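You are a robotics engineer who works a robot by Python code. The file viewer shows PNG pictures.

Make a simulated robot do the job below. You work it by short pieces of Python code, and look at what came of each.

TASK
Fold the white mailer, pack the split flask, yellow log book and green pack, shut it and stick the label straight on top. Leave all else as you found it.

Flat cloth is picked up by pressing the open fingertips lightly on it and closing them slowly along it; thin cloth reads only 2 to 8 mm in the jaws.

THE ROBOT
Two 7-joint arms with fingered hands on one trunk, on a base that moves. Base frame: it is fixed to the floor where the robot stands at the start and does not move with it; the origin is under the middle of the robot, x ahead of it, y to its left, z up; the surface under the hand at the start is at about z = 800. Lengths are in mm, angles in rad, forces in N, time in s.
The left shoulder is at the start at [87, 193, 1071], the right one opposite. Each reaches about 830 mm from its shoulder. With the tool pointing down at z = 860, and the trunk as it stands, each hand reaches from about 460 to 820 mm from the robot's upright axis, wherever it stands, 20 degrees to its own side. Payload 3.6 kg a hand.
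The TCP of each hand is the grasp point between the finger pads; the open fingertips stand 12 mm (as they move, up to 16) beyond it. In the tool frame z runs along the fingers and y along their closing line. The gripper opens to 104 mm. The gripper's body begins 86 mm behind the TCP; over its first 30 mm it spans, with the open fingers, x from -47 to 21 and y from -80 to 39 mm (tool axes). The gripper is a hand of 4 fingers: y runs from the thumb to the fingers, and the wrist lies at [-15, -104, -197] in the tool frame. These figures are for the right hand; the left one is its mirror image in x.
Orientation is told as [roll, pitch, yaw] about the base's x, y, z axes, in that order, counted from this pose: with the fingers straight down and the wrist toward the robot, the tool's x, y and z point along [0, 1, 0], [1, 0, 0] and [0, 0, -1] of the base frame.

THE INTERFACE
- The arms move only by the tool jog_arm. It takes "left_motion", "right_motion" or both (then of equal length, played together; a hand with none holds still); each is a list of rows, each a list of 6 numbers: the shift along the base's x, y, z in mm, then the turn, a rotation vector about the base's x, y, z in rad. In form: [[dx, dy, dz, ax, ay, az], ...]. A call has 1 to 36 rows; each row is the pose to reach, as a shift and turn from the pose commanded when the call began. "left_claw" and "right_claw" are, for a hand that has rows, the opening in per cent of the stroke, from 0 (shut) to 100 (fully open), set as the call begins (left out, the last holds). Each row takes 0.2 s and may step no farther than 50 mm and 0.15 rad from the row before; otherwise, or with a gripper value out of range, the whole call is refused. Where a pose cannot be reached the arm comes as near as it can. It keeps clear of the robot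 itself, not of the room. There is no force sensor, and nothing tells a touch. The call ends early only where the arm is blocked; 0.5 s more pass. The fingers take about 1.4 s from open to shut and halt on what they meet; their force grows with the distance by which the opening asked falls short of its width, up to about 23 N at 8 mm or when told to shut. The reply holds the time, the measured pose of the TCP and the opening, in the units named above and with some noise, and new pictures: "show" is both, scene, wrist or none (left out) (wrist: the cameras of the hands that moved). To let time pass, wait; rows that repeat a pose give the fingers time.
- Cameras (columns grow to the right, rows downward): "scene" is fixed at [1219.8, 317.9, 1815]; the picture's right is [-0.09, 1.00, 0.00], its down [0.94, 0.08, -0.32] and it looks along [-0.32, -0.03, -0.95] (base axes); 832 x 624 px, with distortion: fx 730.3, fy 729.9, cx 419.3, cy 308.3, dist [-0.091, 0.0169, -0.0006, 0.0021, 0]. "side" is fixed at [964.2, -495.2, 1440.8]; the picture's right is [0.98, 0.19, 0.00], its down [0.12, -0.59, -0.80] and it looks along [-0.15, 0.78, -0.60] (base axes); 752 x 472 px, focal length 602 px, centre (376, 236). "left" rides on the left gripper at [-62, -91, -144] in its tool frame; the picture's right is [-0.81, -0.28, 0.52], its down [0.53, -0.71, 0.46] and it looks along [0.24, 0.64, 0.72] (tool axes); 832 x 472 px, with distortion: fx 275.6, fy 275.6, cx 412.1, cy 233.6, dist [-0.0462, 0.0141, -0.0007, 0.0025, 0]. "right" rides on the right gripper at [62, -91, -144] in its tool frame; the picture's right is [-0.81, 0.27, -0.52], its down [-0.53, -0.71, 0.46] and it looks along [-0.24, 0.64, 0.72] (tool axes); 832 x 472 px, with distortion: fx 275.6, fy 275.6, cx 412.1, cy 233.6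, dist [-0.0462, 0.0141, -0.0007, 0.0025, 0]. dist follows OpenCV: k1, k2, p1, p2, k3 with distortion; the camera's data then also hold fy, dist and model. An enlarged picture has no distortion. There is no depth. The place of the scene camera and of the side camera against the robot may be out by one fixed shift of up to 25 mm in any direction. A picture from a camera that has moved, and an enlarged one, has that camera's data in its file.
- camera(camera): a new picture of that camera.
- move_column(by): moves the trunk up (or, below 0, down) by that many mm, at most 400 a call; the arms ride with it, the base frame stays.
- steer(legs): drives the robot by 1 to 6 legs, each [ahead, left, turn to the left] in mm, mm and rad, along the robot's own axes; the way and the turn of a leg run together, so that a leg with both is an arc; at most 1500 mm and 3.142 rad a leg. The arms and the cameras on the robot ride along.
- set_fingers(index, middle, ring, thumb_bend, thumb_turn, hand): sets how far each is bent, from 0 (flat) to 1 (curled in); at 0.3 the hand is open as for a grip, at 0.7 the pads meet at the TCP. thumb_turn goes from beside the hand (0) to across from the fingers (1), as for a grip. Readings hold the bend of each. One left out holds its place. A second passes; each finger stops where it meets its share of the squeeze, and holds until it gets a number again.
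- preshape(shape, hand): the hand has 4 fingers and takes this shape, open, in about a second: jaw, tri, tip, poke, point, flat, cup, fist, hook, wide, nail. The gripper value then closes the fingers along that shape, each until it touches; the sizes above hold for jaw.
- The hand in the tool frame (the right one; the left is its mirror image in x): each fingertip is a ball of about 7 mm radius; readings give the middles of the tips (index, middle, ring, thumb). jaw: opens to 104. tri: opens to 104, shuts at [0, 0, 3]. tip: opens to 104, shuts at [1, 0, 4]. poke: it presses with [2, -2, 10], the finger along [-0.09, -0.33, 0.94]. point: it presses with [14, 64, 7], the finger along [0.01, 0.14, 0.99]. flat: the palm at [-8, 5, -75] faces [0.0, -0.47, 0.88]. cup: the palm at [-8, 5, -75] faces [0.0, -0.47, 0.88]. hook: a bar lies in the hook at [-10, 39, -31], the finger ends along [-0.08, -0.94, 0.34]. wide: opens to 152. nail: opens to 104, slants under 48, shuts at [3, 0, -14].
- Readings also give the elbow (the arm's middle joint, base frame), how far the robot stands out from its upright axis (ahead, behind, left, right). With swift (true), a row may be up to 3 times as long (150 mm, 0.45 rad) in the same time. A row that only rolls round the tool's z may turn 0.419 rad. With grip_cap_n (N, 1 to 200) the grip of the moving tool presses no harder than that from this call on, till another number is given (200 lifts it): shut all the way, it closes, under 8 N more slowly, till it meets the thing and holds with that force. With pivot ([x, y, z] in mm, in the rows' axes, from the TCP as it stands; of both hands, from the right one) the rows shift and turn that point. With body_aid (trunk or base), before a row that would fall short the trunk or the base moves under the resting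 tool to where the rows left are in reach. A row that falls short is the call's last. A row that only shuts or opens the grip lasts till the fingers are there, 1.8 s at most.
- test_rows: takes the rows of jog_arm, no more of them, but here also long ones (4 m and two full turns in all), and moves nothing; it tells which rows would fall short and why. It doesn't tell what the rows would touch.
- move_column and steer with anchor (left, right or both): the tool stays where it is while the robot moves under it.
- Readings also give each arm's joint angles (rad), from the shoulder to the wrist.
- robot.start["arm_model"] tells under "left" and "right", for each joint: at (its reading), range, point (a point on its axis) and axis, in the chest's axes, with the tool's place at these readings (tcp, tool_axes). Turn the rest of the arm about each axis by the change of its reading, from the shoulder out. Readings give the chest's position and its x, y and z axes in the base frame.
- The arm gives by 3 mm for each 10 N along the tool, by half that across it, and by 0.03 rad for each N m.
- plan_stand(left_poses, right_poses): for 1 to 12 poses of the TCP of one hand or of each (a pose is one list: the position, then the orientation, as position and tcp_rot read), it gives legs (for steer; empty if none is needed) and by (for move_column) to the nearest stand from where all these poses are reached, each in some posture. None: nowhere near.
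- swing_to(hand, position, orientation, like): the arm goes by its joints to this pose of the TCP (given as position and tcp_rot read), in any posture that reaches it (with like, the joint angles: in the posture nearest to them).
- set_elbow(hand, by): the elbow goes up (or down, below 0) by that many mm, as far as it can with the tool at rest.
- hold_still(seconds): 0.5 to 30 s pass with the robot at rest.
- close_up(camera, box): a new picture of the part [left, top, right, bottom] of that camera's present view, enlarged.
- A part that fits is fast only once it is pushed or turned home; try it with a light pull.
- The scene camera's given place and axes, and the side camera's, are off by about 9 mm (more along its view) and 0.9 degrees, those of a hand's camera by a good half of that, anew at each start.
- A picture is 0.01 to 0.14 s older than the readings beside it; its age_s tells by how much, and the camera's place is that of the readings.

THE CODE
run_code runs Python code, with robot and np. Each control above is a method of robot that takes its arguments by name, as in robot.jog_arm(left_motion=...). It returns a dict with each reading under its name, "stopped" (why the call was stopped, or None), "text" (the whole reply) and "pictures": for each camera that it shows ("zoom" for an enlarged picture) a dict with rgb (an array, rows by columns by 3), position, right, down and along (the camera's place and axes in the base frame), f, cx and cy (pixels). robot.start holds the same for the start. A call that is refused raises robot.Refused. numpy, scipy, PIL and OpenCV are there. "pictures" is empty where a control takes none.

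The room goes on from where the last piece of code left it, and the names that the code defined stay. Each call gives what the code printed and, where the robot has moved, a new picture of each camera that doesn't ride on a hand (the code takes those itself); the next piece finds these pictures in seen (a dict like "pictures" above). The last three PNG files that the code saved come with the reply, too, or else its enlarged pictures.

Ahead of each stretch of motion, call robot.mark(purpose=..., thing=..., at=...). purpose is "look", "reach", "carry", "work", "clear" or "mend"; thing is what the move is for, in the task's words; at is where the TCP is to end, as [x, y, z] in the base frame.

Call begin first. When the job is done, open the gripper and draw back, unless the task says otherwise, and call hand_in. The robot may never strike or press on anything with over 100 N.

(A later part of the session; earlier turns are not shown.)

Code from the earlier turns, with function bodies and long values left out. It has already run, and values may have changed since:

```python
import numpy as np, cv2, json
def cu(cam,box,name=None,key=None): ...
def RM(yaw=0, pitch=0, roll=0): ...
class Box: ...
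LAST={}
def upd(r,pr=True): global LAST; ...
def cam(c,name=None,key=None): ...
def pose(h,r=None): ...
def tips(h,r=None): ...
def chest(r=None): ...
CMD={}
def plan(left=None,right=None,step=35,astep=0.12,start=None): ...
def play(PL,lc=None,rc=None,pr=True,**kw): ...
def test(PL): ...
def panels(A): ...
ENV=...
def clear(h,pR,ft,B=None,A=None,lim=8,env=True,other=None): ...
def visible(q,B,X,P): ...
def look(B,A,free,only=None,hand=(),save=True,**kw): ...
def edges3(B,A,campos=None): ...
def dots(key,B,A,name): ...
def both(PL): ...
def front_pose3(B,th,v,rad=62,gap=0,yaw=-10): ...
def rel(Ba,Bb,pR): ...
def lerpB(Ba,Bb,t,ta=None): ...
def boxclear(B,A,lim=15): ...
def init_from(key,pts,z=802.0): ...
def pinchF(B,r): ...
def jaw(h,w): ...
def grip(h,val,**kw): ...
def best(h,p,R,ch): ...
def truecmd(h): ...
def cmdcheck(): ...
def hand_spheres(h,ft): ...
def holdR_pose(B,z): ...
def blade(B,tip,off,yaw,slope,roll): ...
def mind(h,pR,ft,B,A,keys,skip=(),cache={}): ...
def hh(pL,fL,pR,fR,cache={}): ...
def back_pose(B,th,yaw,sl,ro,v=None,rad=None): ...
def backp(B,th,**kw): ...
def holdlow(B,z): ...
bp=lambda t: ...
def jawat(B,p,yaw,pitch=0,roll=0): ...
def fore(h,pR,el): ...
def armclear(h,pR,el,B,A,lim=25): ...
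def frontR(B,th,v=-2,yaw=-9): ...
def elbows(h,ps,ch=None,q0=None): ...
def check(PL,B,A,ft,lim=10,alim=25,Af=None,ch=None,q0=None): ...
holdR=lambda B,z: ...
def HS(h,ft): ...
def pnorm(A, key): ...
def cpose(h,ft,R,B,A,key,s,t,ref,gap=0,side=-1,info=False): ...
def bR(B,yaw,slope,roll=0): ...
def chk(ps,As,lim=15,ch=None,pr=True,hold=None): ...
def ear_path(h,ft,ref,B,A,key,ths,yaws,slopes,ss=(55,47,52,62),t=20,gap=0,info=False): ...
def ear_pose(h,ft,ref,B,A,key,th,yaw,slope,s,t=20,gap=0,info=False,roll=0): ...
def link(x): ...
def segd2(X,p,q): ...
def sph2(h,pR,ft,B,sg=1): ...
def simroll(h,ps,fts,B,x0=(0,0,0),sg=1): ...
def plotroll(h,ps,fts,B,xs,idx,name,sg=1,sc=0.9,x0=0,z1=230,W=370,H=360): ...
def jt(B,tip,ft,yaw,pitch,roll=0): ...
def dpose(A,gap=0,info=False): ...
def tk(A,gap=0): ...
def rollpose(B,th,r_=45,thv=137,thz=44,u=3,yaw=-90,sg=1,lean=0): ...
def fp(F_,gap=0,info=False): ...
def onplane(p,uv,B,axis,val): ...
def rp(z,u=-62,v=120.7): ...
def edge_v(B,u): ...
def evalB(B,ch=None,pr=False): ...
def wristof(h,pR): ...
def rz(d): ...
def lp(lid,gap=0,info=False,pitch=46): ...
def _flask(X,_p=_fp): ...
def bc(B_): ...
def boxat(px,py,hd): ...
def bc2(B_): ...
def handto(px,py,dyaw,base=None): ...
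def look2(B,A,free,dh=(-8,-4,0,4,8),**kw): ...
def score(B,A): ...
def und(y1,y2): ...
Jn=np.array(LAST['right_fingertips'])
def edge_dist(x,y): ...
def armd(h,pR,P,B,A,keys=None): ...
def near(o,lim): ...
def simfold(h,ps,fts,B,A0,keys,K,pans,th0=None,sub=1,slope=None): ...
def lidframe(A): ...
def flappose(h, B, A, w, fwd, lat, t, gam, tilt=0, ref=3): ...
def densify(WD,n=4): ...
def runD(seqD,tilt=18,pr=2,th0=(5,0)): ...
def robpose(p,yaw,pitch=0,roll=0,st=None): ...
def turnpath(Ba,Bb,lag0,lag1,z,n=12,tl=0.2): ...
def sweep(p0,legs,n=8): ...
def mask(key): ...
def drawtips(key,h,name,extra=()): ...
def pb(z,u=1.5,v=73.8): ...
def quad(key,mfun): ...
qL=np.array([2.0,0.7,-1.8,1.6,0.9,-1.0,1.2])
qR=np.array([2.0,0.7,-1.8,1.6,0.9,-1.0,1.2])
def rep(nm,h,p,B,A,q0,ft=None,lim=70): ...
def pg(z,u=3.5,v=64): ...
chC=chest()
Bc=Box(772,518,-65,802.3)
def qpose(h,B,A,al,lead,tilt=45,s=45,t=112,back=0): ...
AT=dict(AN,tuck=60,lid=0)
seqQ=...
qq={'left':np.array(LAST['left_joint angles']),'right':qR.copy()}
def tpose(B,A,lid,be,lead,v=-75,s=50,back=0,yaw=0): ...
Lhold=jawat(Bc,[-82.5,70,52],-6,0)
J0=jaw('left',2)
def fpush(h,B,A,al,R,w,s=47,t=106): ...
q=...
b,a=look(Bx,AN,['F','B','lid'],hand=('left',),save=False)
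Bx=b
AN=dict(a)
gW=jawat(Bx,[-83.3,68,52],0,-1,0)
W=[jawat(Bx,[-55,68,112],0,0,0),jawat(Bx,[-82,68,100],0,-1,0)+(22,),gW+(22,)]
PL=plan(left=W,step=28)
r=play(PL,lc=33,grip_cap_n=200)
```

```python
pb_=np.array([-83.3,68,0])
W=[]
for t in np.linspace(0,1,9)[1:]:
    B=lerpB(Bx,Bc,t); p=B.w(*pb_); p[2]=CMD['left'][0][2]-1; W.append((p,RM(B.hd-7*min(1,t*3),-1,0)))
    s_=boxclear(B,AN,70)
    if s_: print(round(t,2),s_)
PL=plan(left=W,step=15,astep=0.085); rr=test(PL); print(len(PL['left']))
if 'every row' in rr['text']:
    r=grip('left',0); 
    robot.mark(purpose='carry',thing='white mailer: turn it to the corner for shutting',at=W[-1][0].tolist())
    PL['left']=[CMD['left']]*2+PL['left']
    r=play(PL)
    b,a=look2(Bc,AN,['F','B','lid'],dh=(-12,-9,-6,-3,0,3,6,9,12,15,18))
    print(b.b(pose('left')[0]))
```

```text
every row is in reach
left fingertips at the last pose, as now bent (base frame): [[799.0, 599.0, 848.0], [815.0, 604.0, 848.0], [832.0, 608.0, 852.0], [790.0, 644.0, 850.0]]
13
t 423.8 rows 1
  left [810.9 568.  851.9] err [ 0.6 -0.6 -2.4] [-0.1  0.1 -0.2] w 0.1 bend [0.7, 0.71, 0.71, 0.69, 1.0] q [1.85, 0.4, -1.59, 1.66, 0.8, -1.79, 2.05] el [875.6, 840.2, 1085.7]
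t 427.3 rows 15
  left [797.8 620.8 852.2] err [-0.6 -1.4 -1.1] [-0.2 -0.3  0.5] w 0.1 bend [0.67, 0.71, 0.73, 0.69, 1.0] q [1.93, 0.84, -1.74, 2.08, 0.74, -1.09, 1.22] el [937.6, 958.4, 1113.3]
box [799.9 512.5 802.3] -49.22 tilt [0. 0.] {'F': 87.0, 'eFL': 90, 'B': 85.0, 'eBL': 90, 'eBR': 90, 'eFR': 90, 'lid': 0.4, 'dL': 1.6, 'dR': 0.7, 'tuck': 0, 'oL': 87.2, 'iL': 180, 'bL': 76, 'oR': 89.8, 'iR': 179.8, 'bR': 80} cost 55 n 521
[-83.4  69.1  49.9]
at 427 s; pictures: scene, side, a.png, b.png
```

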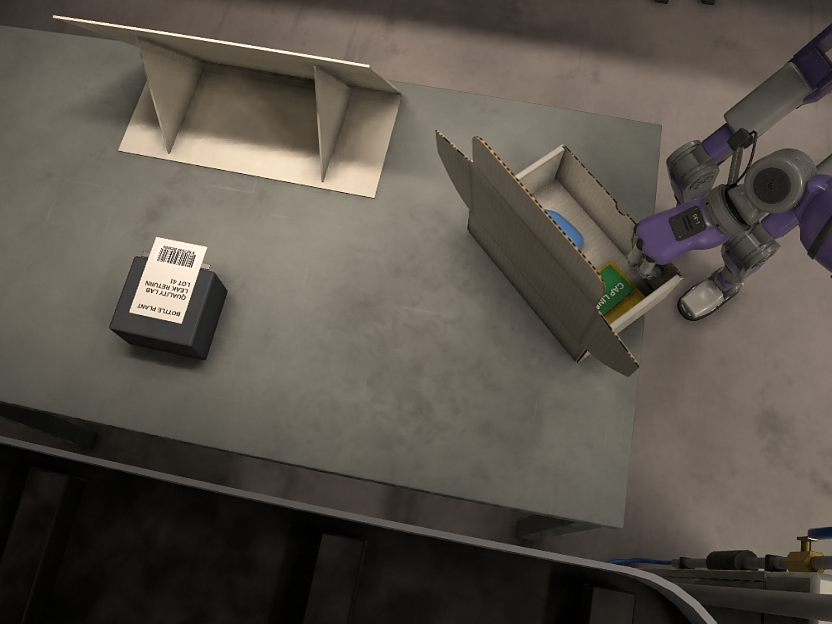

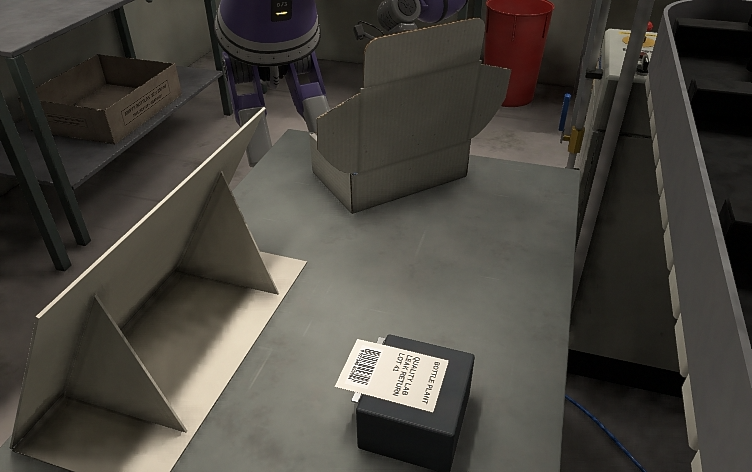

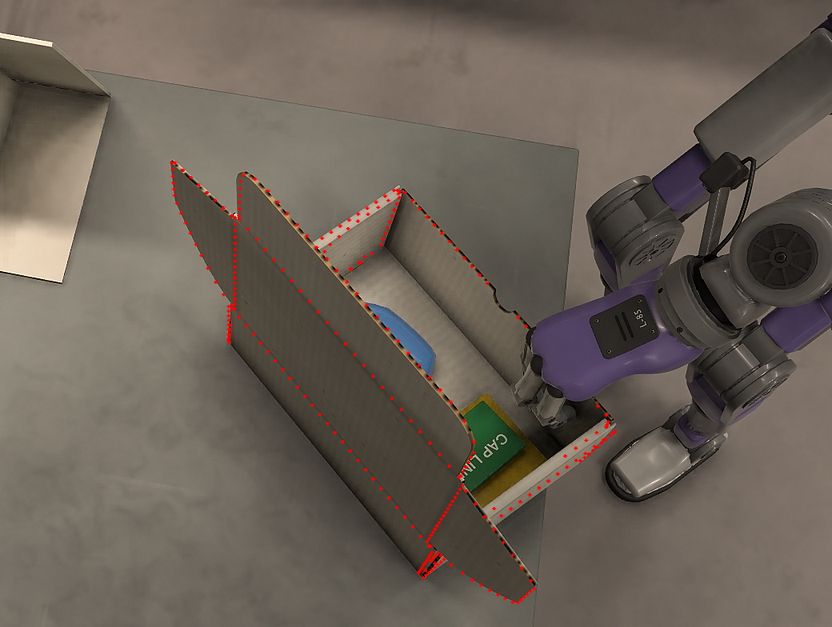

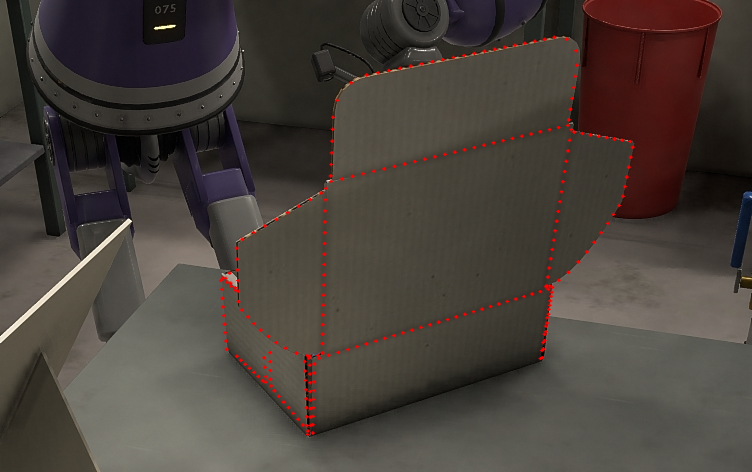

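```python
import inspect, time
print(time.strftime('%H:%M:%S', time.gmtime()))
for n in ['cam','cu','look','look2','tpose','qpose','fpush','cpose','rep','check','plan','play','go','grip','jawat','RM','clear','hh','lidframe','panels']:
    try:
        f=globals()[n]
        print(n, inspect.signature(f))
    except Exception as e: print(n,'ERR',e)
print(b.o,b.hd,a)
print(Bx.o,Bx.hd,AN)
r=cam('scene','s1','s1'); r=cam('side','d1','d1')
```

```text
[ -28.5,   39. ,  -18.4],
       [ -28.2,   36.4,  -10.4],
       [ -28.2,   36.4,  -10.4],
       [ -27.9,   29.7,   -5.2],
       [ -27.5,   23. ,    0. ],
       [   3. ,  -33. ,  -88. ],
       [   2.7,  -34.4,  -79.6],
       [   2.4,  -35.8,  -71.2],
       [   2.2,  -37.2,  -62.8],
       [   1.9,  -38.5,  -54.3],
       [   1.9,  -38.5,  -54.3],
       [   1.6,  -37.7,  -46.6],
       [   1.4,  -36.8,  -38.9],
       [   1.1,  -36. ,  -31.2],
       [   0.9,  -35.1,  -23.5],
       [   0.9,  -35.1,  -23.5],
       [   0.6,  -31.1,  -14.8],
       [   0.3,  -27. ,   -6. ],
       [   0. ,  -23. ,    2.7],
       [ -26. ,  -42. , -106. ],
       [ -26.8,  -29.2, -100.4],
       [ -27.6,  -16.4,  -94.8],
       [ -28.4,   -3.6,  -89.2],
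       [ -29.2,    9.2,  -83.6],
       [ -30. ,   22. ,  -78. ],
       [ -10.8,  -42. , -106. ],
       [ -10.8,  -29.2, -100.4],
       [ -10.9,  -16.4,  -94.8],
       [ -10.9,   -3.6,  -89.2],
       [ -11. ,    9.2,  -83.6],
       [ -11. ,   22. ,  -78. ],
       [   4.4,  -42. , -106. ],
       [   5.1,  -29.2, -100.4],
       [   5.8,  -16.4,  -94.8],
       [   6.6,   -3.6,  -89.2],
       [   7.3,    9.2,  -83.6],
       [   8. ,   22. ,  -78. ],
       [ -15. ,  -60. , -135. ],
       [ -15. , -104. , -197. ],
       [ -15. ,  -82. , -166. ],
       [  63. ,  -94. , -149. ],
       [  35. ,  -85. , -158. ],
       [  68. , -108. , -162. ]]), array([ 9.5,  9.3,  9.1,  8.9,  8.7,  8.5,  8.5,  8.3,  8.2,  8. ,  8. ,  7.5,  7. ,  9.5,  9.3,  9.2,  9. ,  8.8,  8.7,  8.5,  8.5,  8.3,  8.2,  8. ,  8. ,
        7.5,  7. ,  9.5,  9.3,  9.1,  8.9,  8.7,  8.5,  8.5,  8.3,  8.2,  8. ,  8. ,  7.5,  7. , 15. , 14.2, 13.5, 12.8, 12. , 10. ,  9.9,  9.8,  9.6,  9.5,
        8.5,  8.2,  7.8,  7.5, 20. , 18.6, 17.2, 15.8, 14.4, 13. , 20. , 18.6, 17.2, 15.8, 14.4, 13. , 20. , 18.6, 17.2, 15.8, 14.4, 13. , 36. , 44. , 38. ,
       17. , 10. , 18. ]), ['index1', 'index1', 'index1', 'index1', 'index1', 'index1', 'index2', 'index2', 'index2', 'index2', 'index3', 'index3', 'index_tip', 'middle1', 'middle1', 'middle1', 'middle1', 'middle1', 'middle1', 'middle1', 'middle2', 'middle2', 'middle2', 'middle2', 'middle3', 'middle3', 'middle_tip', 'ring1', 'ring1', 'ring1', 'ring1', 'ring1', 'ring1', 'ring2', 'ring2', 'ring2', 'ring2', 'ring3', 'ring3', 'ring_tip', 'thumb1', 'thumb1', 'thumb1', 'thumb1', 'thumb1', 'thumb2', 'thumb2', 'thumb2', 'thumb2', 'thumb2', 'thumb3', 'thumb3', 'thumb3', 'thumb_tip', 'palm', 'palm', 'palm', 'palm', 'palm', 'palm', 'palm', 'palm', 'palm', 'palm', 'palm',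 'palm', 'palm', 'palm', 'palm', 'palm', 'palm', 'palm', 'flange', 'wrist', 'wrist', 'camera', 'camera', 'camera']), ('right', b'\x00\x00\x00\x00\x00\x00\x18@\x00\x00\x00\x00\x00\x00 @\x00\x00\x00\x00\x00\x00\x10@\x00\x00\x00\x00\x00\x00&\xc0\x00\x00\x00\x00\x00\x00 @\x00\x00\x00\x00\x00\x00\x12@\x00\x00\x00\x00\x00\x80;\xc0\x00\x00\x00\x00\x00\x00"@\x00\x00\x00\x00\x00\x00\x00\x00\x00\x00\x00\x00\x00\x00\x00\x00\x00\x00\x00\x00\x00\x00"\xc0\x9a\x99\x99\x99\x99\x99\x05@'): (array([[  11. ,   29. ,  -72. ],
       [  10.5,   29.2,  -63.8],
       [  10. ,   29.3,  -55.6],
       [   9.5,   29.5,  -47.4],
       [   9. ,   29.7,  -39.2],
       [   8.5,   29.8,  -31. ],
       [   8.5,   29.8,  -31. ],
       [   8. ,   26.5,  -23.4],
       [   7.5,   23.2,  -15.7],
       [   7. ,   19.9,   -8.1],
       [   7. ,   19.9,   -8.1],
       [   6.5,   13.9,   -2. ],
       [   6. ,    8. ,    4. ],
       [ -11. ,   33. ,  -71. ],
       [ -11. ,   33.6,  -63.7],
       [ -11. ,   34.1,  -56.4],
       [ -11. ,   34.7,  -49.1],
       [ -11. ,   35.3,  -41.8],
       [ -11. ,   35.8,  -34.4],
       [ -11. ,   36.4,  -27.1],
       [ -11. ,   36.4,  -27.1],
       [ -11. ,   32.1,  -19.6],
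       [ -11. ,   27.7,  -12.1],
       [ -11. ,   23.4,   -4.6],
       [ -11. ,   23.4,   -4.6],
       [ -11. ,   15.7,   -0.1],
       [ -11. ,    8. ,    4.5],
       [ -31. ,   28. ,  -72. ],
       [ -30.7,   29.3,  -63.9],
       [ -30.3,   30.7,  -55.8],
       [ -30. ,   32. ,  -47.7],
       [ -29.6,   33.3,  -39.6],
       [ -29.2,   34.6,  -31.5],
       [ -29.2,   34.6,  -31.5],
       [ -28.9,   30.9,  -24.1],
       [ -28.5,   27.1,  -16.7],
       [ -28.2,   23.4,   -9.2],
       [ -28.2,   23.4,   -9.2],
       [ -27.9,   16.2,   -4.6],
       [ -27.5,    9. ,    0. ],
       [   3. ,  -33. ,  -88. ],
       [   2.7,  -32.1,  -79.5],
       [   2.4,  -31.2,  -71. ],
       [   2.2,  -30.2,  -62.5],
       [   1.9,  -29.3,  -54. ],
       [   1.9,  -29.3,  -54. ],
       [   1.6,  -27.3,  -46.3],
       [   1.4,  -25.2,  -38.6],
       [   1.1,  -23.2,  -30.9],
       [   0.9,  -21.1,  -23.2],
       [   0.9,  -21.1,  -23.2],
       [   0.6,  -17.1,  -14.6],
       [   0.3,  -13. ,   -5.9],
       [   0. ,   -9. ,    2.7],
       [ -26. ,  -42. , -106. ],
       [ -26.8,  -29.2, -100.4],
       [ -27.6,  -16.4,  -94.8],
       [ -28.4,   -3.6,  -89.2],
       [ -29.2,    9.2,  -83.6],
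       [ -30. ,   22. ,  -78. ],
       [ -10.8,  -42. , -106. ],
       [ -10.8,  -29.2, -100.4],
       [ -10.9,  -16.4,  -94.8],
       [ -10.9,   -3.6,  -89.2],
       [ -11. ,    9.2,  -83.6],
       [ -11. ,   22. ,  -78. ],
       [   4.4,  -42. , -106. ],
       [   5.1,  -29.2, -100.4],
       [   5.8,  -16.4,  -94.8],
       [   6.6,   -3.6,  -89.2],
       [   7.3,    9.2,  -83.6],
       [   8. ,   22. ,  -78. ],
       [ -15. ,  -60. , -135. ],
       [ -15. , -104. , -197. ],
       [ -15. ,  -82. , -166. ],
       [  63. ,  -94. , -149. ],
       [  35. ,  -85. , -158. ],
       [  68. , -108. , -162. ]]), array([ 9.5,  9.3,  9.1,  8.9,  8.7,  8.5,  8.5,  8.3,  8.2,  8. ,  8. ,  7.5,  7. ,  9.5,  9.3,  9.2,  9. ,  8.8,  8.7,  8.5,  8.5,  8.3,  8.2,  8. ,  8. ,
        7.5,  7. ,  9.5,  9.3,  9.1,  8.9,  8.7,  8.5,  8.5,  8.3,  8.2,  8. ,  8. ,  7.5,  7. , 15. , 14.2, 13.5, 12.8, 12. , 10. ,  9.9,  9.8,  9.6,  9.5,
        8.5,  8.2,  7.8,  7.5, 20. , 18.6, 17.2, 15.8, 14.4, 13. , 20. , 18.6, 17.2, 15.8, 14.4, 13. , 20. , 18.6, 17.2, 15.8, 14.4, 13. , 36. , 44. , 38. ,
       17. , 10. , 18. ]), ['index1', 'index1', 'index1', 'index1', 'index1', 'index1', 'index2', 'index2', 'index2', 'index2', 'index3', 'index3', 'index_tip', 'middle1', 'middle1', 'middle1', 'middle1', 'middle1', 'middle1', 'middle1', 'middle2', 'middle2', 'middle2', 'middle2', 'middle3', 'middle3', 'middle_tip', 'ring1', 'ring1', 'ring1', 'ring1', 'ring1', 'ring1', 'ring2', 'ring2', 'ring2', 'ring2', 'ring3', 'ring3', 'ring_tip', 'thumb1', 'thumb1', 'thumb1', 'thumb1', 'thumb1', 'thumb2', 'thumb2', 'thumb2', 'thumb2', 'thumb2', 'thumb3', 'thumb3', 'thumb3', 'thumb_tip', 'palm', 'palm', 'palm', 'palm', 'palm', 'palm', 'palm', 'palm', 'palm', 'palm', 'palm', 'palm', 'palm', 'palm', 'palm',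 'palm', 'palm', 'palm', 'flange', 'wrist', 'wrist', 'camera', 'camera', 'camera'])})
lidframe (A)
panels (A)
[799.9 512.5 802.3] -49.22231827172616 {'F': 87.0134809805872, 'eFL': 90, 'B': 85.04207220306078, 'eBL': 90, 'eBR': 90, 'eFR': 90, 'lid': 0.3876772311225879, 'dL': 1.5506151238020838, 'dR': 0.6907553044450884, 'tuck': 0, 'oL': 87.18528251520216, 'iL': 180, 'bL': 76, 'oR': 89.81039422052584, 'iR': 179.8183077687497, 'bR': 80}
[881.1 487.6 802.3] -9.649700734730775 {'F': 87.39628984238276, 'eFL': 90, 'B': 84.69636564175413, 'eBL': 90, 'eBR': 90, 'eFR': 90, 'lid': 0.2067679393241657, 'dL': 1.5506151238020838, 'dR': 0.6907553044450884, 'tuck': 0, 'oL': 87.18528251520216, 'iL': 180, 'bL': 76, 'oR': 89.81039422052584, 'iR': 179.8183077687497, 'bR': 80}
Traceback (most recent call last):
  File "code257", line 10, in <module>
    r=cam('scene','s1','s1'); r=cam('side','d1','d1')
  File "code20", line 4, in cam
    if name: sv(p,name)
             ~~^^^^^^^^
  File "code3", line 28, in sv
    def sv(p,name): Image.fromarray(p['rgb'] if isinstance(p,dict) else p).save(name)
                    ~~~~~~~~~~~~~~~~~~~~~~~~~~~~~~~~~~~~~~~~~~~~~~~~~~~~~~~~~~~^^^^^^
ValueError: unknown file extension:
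at 427 s; pictures: none, as the robot has not moved
```

```python
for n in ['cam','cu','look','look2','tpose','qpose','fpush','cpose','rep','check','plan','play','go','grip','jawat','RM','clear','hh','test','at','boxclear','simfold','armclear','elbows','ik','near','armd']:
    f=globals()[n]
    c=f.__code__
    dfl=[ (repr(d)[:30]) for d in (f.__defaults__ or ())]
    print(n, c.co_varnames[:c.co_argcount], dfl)
r=cam('scene','s1.png','s1'); r=cam('side','d1.png','d1')
```

```text
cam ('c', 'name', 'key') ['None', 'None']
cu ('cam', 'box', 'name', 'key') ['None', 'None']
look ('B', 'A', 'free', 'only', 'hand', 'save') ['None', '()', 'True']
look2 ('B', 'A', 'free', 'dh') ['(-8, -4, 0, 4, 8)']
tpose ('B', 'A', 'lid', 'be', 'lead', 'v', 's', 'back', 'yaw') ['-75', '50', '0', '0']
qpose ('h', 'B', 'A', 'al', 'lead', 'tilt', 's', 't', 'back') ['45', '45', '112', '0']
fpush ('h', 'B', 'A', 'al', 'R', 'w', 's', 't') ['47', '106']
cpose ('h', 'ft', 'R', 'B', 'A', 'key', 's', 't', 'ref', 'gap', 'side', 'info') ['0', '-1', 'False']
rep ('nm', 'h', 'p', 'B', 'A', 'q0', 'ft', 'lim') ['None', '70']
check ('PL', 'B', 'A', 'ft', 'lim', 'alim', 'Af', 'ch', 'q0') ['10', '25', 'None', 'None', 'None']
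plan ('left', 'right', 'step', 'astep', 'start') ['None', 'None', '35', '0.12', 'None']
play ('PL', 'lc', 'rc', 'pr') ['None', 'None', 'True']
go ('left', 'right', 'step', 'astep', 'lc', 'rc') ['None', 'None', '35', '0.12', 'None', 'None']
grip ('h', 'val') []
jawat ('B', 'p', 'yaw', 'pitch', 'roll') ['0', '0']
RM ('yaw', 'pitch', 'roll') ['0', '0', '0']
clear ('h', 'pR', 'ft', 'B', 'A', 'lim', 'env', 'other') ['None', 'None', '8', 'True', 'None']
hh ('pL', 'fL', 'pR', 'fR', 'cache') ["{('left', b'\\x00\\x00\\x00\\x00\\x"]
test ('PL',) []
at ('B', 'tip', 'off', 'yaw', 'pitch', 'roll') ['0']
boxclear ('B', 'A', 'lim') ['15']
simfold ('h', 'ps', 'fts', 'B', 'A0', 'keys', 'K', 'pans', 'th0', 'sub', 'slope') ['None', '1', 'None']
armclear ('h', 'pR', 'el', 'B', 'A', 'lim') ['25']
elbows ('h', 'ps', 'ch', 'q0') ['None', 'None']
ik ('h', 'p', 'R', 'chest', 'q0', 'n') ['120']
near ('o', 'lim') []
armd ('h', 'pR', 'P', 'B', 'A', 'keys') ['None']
at 427 s; pictures: s1.png, d1.png
```

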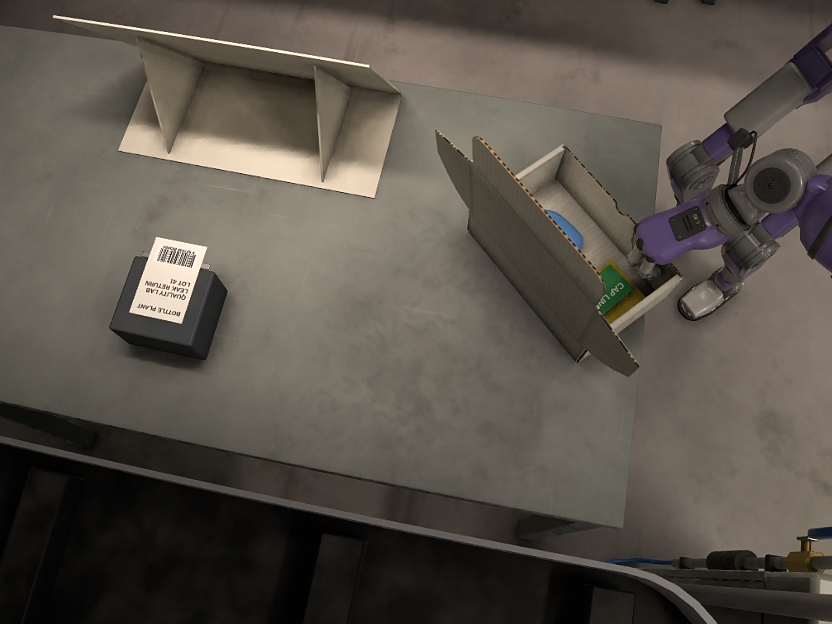

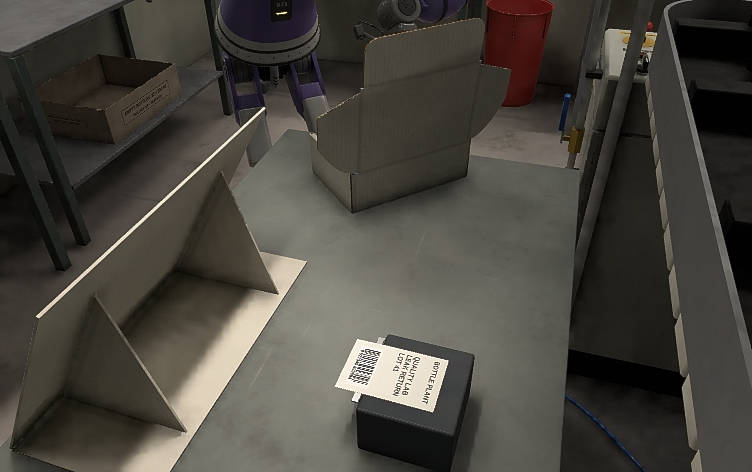

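```python
print(robot.start.keys())
print(chC)
print(chest())
A0=dict(a); 
import copy
for B in [Box(799.9,512.5,-49.2,802.3),Box(790,514,-60,802.3),Box(785,516,-65,802.3),Bc]:
    print('BOX',B.o,B.hd)
    for lid,be,lead,back,w in [(0,0,10,55,30),(0,0,10,0,30),(-10,106,-22,0,3)]:
        p,A=tpose(B,A0,lid,be,lead,-75,50,back)
        rep('T %d'%be,'right',p,B,A,None,jaw('right',w))
    for h in ['right','left']:
        for al,lead,back,w in [(0,10,60,30),(0,10,0,30),(30,18,0,3),(70,-18,0,3)]:
            A=dict(A0); A['tuck']=60; A['dL']=al; A['dR']=al
            p=qpose(h,B,A,al,lead,45,42,116,back)
            rep('Q %d %d'%(al,back),h,p if isinstance(p[0],np.ndarray) else p[0],B,A,None,jaw(h,w))
```

```text
dict_keys(['stopped', 'text', 'time', 'left_position', 'left_tcp_rot', 'left_gripper_width', 'left_shape', 'left_bend', 'left_fingertips', 'left_joint angles', 'left_elbow', 'right_position', 'right_tcp_rot', 'right_gripper_width', 'right_shape', 'right_bend', 'right_fingertips', 'right_joint angles', 'right_elbow', 'trunk travel left (down, up)', 'robot x, y, heading', 'stands out', 'chest position', 'chest axes', 'pictures', 'arm_model'])
(array([ 463.2,  936.8, 1163.8]), array([[ 0.5,  0.8,  0.3],
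       [-0.7,  0.6, -0.4],
       [-0.5,  0. ,  0.9]]))
(array([ 463.8,  936.3, 1162.6]), array([[ 0.5,  0.8,  0.3],
       [-0.7,  0.6, -0.4],
       [-0.5, -0. ,  0.9]]))
BOX [799.9 512.5 802.3] -49.2
Traceback (most recent call last):
  File "code259", line 10, in <module>
    rep('T %d'%be,'right',p,B,A,None,jaw('right',w))
    ~~~^^^^^^^^^^^^^^^^^^^^^^^^^^^^^^^^^^^^^^^^^^^^^
  File "code245", line 4, in rep
    q,e,an,P=ik(h,p[0],p[1],chC,q0); print(nm,'d %.0f err %.0f'%(np.linalg.norm(wristof(h,p)-P[1]),e),np.round(q,1),P[3].round(),near(armd(h,p,P,B,A),lim),clear(h,p,ft,B,A,lim=12) if ft is not None else ''); return q
             ~~^^^^^^^^^^^^^^^^^^^^
  File "code17", line 21, in ik
    x,Rx,P,AX=fk(h,q,chest)
              ~~^^^^^^^^^^^
  File "code17", line 16, in fk
    Ri=rod(A['ax'][i],q[i]-A['at'][i]); t=t+R@(A['pt'][i]-Ri@A['pt'][i]); R=R@Ri
                      ~^^^
IndexError: too many indices for array: array is 0-dimensional, but 1 were indexed
at 427 s; pictures: none, as the robot has not moved
```

```python
Q0={h:np.array(LAST[h+'_joint angles']) for h in ['left','right']}
print(Q0)
chC=chest()
for B in [Box(799.9,512.5,-49.2,802.3),Box(790,514,-60,802.3),Box(785,516,-65,802.3),Bc]:
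    print('BOX',B.o,B.hd)
    q=Q0['right']
    for lid,be,lead,back,w in [(0,0,10,55,30),(0,0,10,0,30),(-10,106,-22,0,3)]:
        p,A=tpose(B,A0,lid,be,lead,-75,50,back)
        q=rep('T %d'%be,'right',p,B,A,q,jaw('right',w))
    for h in ['right','left']:
        q=Q0[h]
        for al,lead,back,w in [(0,10,60,30),(0,10,0,30),(30,18,0,3),(70,-18,0,3)]:
            A=dict(A0); A['tuck']=60; A['dL']=al; A['dR']=al
            p=qpose(h,B,A,al,lead,45,42,116,back)
            q=rep('Q %s %d %d'%(h,al,back),h,p if isinstance(p[0],np.ndarray) else p[0],B,A,q,jaw(h,w))
```

```text
{'left': array([ 1.9,  0.8, -1.7,  2.1,  0.7, -1.1,  1.2]), 'right': array([ 2.6,  1.8, -1.4,  2.5,  1.3, -1.1,  0.7])}
BOX [799.9 512.5 802.3] -49.2
T 0 d 573 err 0 [ 2.4  0.1 -1.6  0.8  1.4 -1.2  0.6] [ 464.  562. 1259.] {} 
T 0 d 553 err 0 [ 2.4  0.2 -1.7  1.   1.3 -1.1  0.8] [ 447.  545. 1238.] {} 
T 106 d 438 err 0 [ 1.9  0.5 -1.8  1.7 -0.6 -1.3  2. ] [ 368.  512. 1099.] {} tuck:middle_tip -2 (thumb2 1)
Q right 0 60 d 546 err 0 [ 2.1  0.7 -1.6  1.1  2.1 -0.7  0.4] [ 309.  502. 1165.] {} guide:ring1 2
Q right 0 0 d 532 err 0 [ 2.1  0.7 -1.7  1.2  2.1 -0.5  0.5] [ 319.  502. 1157.] {} 
Q right 30 0 d 436 err 0 [ 2.2  0.7 -1.9  1.7  0.5 -0.9  2.4] [ 311.  503. 1177.] {} dR:thumb_tip -1
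Q right 70 0 d 449 err 0 [ 2.2  0.6 -1.7  1.7  1.  -1.1  2.5] [ 334.  505. 1186.] {} dR:middle_tip -2
Q left 0 60 d 488 err 0 [ 2.1  1.1 -1.5  1.5  1.7 -0.6  0.8] [ 947. 1026. 1155.] {} 
Q left 0 0 d 477 err 0 [ 2.1  1.  -1.6  1.5  1.5 -0.5  1. ] [ 947. 1009. 1146.] {} 
Q left 30 0 d 389 err 0 [ 1.9  0.9 -1.5  1.9  0.4 -1.2  2.3] [ 943.  989. 1122.] {} dL:thumb_tip -1
Q left 70 0 d 405 err 0 [ 1.9  0.8 -1.3  1.9  0.8 -1.5  2.5] [ 937.  957. 1115.] {} dL:middle_tip -2
BOX [790.  514.  802.3] -60
T 0 d 550 err 0 [ 2.5  0.2 -1.6  1.   1.3 -1.3  0.9] [ 435.  549. 1264.] {} 
T 0 d 530 err 0 [ 2.4  0.3 -1.7  1.2  1.2 -1.3  1. ] [ 422.  536. 1243.] {} 
T 106 d 422 err 0 [ 2.   0.4 -2.   1.8 -0.5 -1.6  2. ] [ 387.  512. 1123.] {} tuck:middle_tip -2 (thumb2 1)
Q right 0 60 d 479 err 0 [ 2.3  0.9 -1.8  1.5  1.7 -0.5  1. ] [ 237.  513. 1188.] {} 
Q right 0 0 d 472 err 0 [ 2.2  0.8 -1.9  1.5  1.4 -0.4  1.3] [ 262.  507. 1179.] {} 
Q right 30 0 d 398 err 0 [ 2.1  0.7 -1.7  1.9  0.4 -1.3  2.4] [ 295.  503. 1144.] {} dR:thumb_tip -1
Q right 70 0 d 417 err 0 [ 2.   0.6 -1.4  1.8  0.8 -1.5  2.6] [ 324.  503. 1130.] {} dR:middle_tip -2
Q left 0 60 d 540 err 0 [ 2.   0.9 -1.4  1.1  2.  -0.8  0.3] [ 941.  964. 1145.] {} 
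Q left 0 0 d 522 err 0 [ 2.   0.9 -1.5  1.2  2.  -0.6  0.5] [ 940.  962. 1134.] {} 
Q left 30 0 d 415 err 0 [ 2.   0.9 -1.6  1.8  0.5 -0.9  2.2] [ 944.  982. 1142.] {} dL:thumb_tip -1
Q left 70 0 d 425 err 0 [ 2.1  0.8 -1.5  1.8  0.9 -1.2  2.3] [ 939.  955. 1148.] {} dL:middle_tip -2
BOX [785.  516.  802.3] -65
T 0 d 538 err 0 [ 2.5  0.3 -1.6  1.1  1.3 -1.4  1. ] [ 423.  545. 1267.] {} 
T 0 d 518 err 0 [ 2.4  0.3 -1.7  1.3  1.2 -1.3  1.1] [ 412.  533. 1245.] {} 
T 106 d 417 err 0 [ 2.1  0.4 -2.   1.8 -0.4 -1.7  2. ] [ 399.  515. 1134.] {} tuck:middle_tip -2 (thumb2 1)
Q right 0 60 d 446 err 0 [ 2.3  1.  -1.9  1.7  1.4 -0.5  1.4] [ 210.  522. 1189.] {} 
Q right 0 0 d 442 err 0 [ 2.2  0.9 -1.9  1.7  1.1 -0.5  1.7] [ 239.  512. 1176.] {} 
Q right 30 0 d 381 err 0 [ 2.   0.7 -1.6  2.   0.4 -1.4  2.5] [ 293.  503. 1138.] {} dR:thumb_tip -1
Q right 70 0 d 402 err 0 [ 1.9  0.6 -1.3  1.9  0.7 -1.6  2.6] [ 324.  505. 1115.] {} dR:middle_tip -2
Q left 0 60 d 562 err 0 [ 2.   0.8 -1.4  0.9  2.1 -0.9  0.2] [ 932.  931. 1141.] {} 
Q left 0 0 d 542 err 0 [ 2.   0.8 -1.4  1.1  2.1 -0.7  0.3] [ 933.  937. 1126.] {} 
Q left 30 0 d 427 err 0 [ 2.1  0.9 -1.7  1.8  0.6 -0.8  2.1] [ 943.  977. 1149.] {} dL:thumb_tip -1
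Q left 70 0 d 435 err 0 [ 2.1  0.8 -1.6  1.7  1.  -1.1  2.3] [ 938.  952. 1161.] {} dL:middle_tip -2
BOX [772.  518.  802.3] -65
T 0 d 528 err 0 [ 2.5  0.3 -1.6  1.2  1.3 -1.4  1. ] [ 409.  540. 1268.] {} 
T 0 d 507 err 0 [ 2.4  0.4 -1.7  1.3  1.2 -1.3  1.2] [ 398.  529. 1246.] {} 
T 106 d 405 err 0 [ 2.1  0.4 -2.   1.9 -0.4 -1.7  2. ] [ 388.  512. 1133.] {} tuck:middle_tip -2 (thumb2 1)
Q right 0 60 d 440 err 0 [ 2.3  1.  -1.9  1.7  1.4 -0.5  1.4] [ 198.  526. 1188.] {} 
Q right 0 0 d 435 err 0 [ 2.2  1.  -1.9  1.7  1.1 -0.5  1.7] [ 226.  515. 1176.] {} 
Q right 30 0 d 371 err 0 [ 2.   0.8 -1.6  2.   0.4 -1.4  2.5] [ 280.  504. 1140.] {} dR:thumb_tip -1
Q right 70 0 d 391 err 0 [ 1.9  0.7 -1.3  1.9  0.7 -1.6  2.6] [ 312.  504. 1117.] {} dR:middle_tip -2
Q left 0 60 d 551 err 0 [ 2.   0.8 -1.4  1.   2.1 -0.8  0.2] [ 935.  942. 1142.] {} 
Q left 0 0 d 531 err 0 [ 2.   0.8 -1.5  1.2  2.  -0.7  0.3] [ 935.  944. 1128.] {} 
Q left 30 0 d 417 err 0 [ 2.1  0.9 -1.7  1.8  0.5 -0.9  2.1] [ 943.  976. 1145.] {} dL:thumb_tip -1
Q left 70 0 d 426 err 0 [ 2.1  0.8 -1.6  1.8  0.9 -1.1  2.3] [ 938.  951. 1155.] {} dL:middle_tip -2
at 427 s; pictures: none, as the robot has not moved
```

```python
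cam('left','l1.png','l1'); cu('scene',[560,160,720,320],'z1.png','z1')
print(LAST['left_fingertips'],LAST['left_gripper_width'])
print([b.b(t).round(1) for t in tips('left')])
print(CMD['left'][0], pose('left')[0])
```

```text
[[-6.9, 6.7, 4.3], [10.6, 3.6, 2.3], [26.8, -3.3, -2.5], [-1.7, -6.2, 1.8]] 0.1
[array([-79.9,  60.2,  45.5]), array([-76.1,  77.6,  47.6]), array([-76.3,  95.2,  52.5]), array([-89.8,  69.9,  48.2])]
[798.4 622.2 853.3] [797.8 620.8 852.2]
at 427 s; pictures: l1.png, z1.png
```

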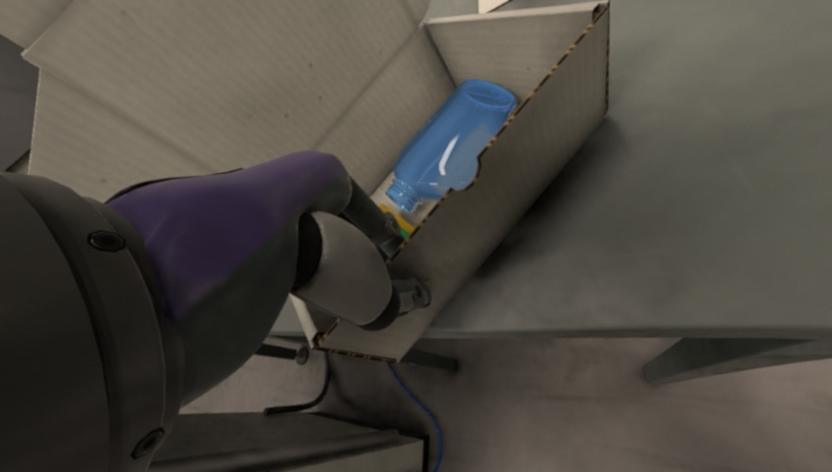

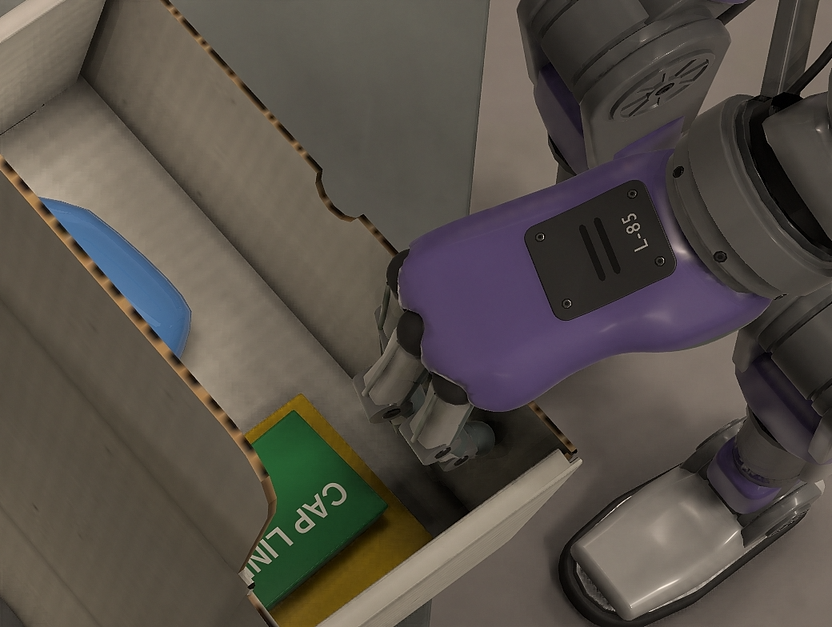

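```python
p0,R0=CMD['left']
def rzm(d):
    d=np.radians(d); return np.array([[np.cos(d),-np.sin(d),0],[np.sin(d),np.cos(d),0],[0,0,1]])
p1=p0+np.array([14,-2,0]); R1=rzm(-11)@R0
PL=plan(left=[(p1,R1)],step=5,astep=0.05)
print(test(PL))
robot.mark(purpose='carry',thing='white mailer',at=[float(x) for x in p1])
play(PL)
print(LAST['left_fingertips'])
b2,a2=look2(Box(803,513,-58,802.3),a,['B'],(-8,-4,0,4,8))
print(b2.o,b2.hd,a2)
```

```text
every row is in reach
left fingertips at the last pose, as now bent (base frame): [[805.0, 612.0, 847.0], [823.0, 618.0, 849.0], [838.0, 626.0, 855.0], [809.0, 627.0, 851.0]]
{'stopped': None, 'text': 'every row is in reach\nleft fingertips at the last pose, as now bent (base frame): [[805.0, 612.0, 847.0], [823.0, 618.0, 849.0], [838.0, 626.0, 855.0], [809.0, 627.0, 851.0]]', 'every row is in reach': '', 'left fingertips at the last pose, as now bent (base frame)': [[805.0, 612.0, 847.0], [823.0, 618.0, 849.0], [838.0, 626.0, 855.0], [809.0, 627.0, 851.0]], 'pictures': {}}
t 429.3 rows 4
  left [812.8 619.7 852.3] err [ 0.4 -0.5 -1. ] [  1.    0.8 -71.7] w 0.1 bend [0.68, 0.71, 0.73, 0.69, 1.0] q [1.96, 0.89, -1.76, 2.02, 0.87, -0.91, 0.92] el [939.3, 973.0, 1122.1]
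[[-5.6, 6.0, 4.1], [10.6, 3.6, 2.3], [27.1, -2.0, -1.5], [-0.2, -7.2, 1.4]]
box [784.1 516.2 802.3] -65.91 tilt [0. 0.] {'F': 87.0, 'eFL': 90, 'B': 85.0, 'eBL': 90, 'eBR': 90, 'eFR': 90, 'lid': 0.4, 'dL': 1.6, 'dR': 0.7, 'tuck': 0, 'oL': 87.2, 'iL': 180, 'bL': 76, 'oR': 89.8, 'iR': 179.8, 'bR': 80} cost 56 n 507
[784.1 516.2 802.3] -65.91051106135919 {'F': 87.0134809805872, 'eFL': 90, 'B': 85.00072922551512, 'eBL': 90, 'eBR': 90, 'eFR': 90, 'lid': 0.3876772311225879, 'dL': 1.5506151238020838, 'dR': 0.6907553044450884, 'tuck': 0, 'oL': 87.18528251520216, 'iL': 180, 'bL': 76, 'oR': 89.81039422052584, 'iR': 179.8183077687497, 'bR': 80}
at 429 s; pictures: scene, side, a.png, b.png
```

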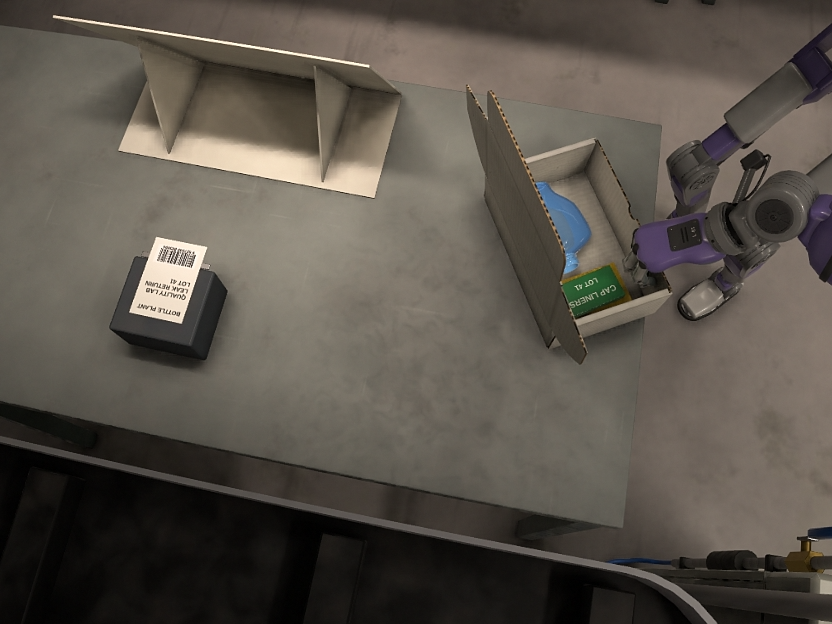

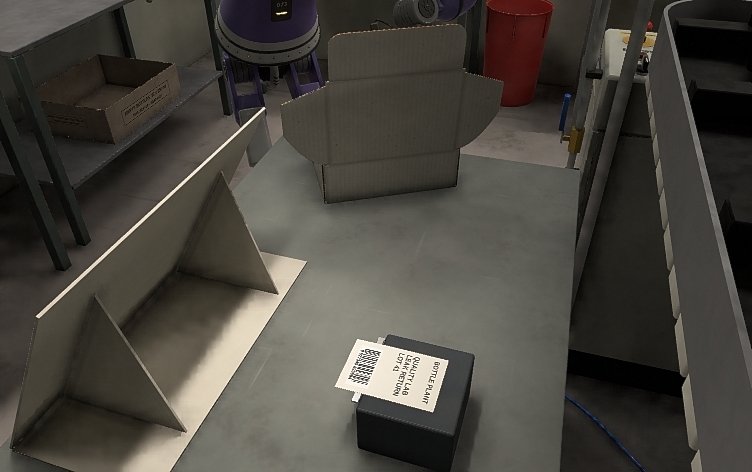

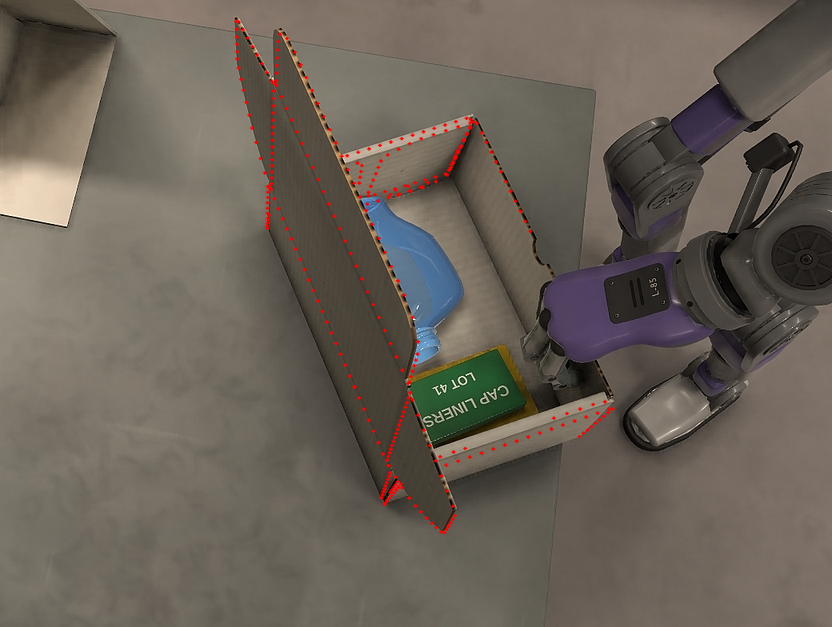

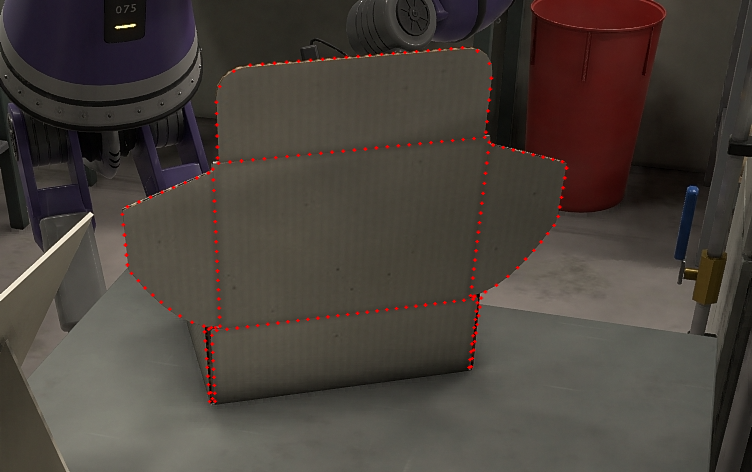

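```python
Bx,AN=b2,dict(a2)
pL,RL=CMD['left']
pL1=(pL+np.array([0,0,-6.5]),rzm(9)@RL)
Ta,_=tpose(Bx,AN,0,0,10,-75,50,55); Tb,_=tpose(Bx,AN,0,0,10,-75,50,0)
print(CMD['right'][0],Ta[0],Tb[0])
from scipy.spatial.transform import Rotation as Rot
print(np.degrees(Rot.from_matrix(Ta[1]@CMD['right'][1].T).magnitude()))
mid=(Ta[0]+np.array([-120,10,25]),Ta[1])
PL=plan(left=[pL1],right=[(Ta[0],Ta[1])],step=35,astep=0.12)
print(len(PL['right']),len(PL['left']))
print(check(PL,Bx,AN,{'left':jaw('left',3),'right':jaw('right',30)},lim=25))
for P in PL['right']: print(P[0].round(), Bx.b(P[0]).round())
```

```text
[ 403.9  463.9 1141.1] [ 761.  384. 1146.] [ 759.   388.4 1091.2]
88.42393782171482
13 13
0 L F:index_tip -2; eFL:ring_tip 22; iL:ring_tip 21  
1 L F:index_tip -2; eFL:ring_tip 22; iL:ring_tip 21  
2 L F:index_tip -2; eFL:ring_tip 22; iL:ring_tip 21  
3 L F:index_tip -2; eFL:ring_tip 21; iL:ring_tip 21  
4 L F:index_tip -2; eFL:ring_tip 21; bL:ring1 25; iL:ring_tip 21  
5 L F:index_tip -2; eFL:ring_tip 21; bL:ring1 24; iL:ring_tip 20  
6 L F:index_tip -2; eFL:ring_tip 21; bL:ring1 24; iL:ring_tip 20  
7 L F:index_tip -2; eFL:ring_tip 21; bL:ring1 23; iL:ring_tip 20  
8 L F:index_tip -2; eFL:ring_tip 20; bL:ring1 23; iL:ring_tip 20  
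9 L F:index_tip -1; eFL:ring_tip 20; bL:ring1 22; iL:ring_tip 20  
10 L F:index_tip -1; eFL:ring_tip 20; bL:ring1 22; iL:ring_tip 19  
11 L F:index_tip -1; eFL:ring_tip 20; bL:ring1 21; iL:ring_tip 19   | R tuck:thumb_tip 23  
12 L F:index_tip -1; eFL:ring_tip 20; bL:ring1 21; iL:ring_tip 19   | R tuck:thumb_tip 16  IKerr 25
{'left': [(array([ 940.9,  972.9, 1121.2]), array([ 2. ,  0.9, -1.8,  2. ,  0.9, -0.9,  0.9]), np.float64(0.004381828608586734)), (array([ 940.8,  972.4, 1120.7]), array([ 2. ,  0.9, -1.8,  2. ,  0.9, -0.9,  0.9]), np.float64(6.347044275012289e-06)), (array([ 940.6,  971.9, 1120.1]), array([ 2. ,  0.9, -1.8,  2. ,  0.9, -0.9,  1. ]), np.float64(6.253959664803168e-06)), (array([ 940.4,  971.3, 1119.5]), array([ 2. ,  0.9, -1.8,  2. ,  0.8, -0.9,  1. ]), np.float64(6.172081444307565e-06)), (array([ 940.3,  970.7, 1119. ]), array([ 2. ,  0.9, -1.8,  2. ,  0.8, -0.9,  1. ]), np.float64(6.089460308533007e-06)), (array([ 940.1,  970.1, 1118.4]), array([ 1.9,  0.9, -1.8,  2. ,  0.8, -0.9,  1. ]), np.float64(6.0064993593047005e-06)), (array([ 939.9,  969.5, 1117.8]), array([ 1.9,  0.9, -1.8,  2. ,  0.8, -1. ,  1. ]), np.float64(5.923552862932039e-06)), (array([ 939.7,  968.9, 1117.3]), array([ 1.9,  0.9, -1.8,  2. ,  0.8, -1. ,  1. ]), np.float64(5.840929767640688e-06)), (array([ 939.5,  968.3, 1116.7]), array([ 1.9,  0.9, -1.8,  2. ,  0.8, -1. ,  1.1]), np.float64(5.75889799740534e-06)), (array([ 939.3,  967.6, 1116.1]), array([ 1.9,  0.9, -1.8,  2. ,  0.8, -1. ,  1.1]), np.float64(5.677689334635716e-06)), (array([ 939.1,  966.9, 1115.5]), array([ 1.9,  0.9, -1.8,  2. ,  0.8, -1. ,  1.1]), np.float64(5.597502688122078e-06)), (array([ 938.9,  966.2, 1115. ]), array([ 1.9,  0.9, -1.8,  2. ,  0.8, -1. ,  1.1]), np.float64(5.518506288774019e-06)), (array([ 938.7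,  965.5, 1114.4]), array([ 1.9,  0.9, -1.8,  2. ,  0.8, -1. ,  1.1]), np.float64(0.013483735404868174))], 'right': [(array([  59.1,  631.5, 1163.4]), array([ 2.6,  1.6, -1.5,  2.5,  1.2, -1.3,  1. ]), np.float64(0.0017974240880195885)), (array([  91.5,  595.9, 1186.4]), array([ 2.5,  1.4, -1.5,  2.4,  1.1, -1.4,  1.2]), np.float64(0.000246514830594366)), (array([ 130.2,  566.6, 1208.1]), array([ 2.5,  1.3, -1.5,  2.4,  1.1, -1.5,  1.4]), np.float64(4.998802104911323e-05)), (array([ 171.7,  545.6, 1227.8]), array([ 2.5,  1.1, -1.5,  2.3,  1. , -1.7,  1.5]), np.float64(3.29227605860678e-05)), (array([ 213.5,  533. , 1246.1]), array([ 2.6,  1. , -1.6,  2.2,  1.1, -1.7,  1.7]), np.float64(1.7923816579832335e-05)), (array([ 254.5,  527.5, 1262.5]), array([ 2.6,  0.8, -1.6,  2.1,  1.1, -1.8,  1.8]), np.float64(1.0115163946019392e-05)), (array([ 294.7,  527.6, 1276. ]), array([ 2.6,  0.7, -1.7,  1.9,  1.1, -1.8,  1.9]), np.float64(0.014841785517181964)), (array([ 334.7,  532.3, 1285.8]), array([ 2.6,  0.5, -1.7,  1.7,  1.2, -1.8,  1.9]), np.float64(0.015155421455838711)), (array([ 375.1,  541.3, 1291.7]), array([ 2.6,  0.4, -1.7,  1.5,  1.2, -1.9,  2. ]), np.float64(0.019141719734302502)), (array([ 417.2,  555.2, 1293. ]), array([ 2.6,  0.3, -1.8,  1.3,  1.3, -1.9,  2. ]), np.float64(8.029268264297144e-05)), (array([ 463.8,  576.2, 1287.8]), array([ 2.5,  0.1, -1.8,  1. ,  1.3, -1.9,  1.9]), np.float64(0.0024895953659581664)), (array([ 527.7,  617.4, 1266.3]), array([ 2.5, -0.1, -1.8,  0.5,  1.3, -1.9,  1.8]), np.float64(0.01753227724711701)), (array([ 556.9,  636.4, 1234.4]), array([ 2.4, -0.3, -0.7,  0.1,  0.2, -1.9,  1.7]), np.float64(24.872912063253622))]}
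[ 431.  458. 1141.] [ -91. -346.  339.]
[ 459.  452. 1142.] [ -74. -323.  340.]
[ 486.  445. 1142.] [ -57. -301.  340.]
[ 514.  439. 1143.] [ -40. -278.  340.]
[ 541.  433. 1143.] [ -23. -256.  341.]
[ 569.  427. 1143.] [  -7. -233.  341.]
[ 596.  421. 1144.] [  10. -210.  341.]
[ 624.  415. 1144.] [  27. -188.  342.]
[ 651.  409. 1144.] [  44. -165.  342.]
[ 679.  402. 1145.] [  61. -143.  343.]
[ 706.  396. 1145.] [  78. -120.  343.]
[ 734.  390. 1146.] [ 94. -98. 343.]
[ 761.  384. 1146.] [111. -75. 344.]
at 429 s; pictures: none, as the robot has not moved
```

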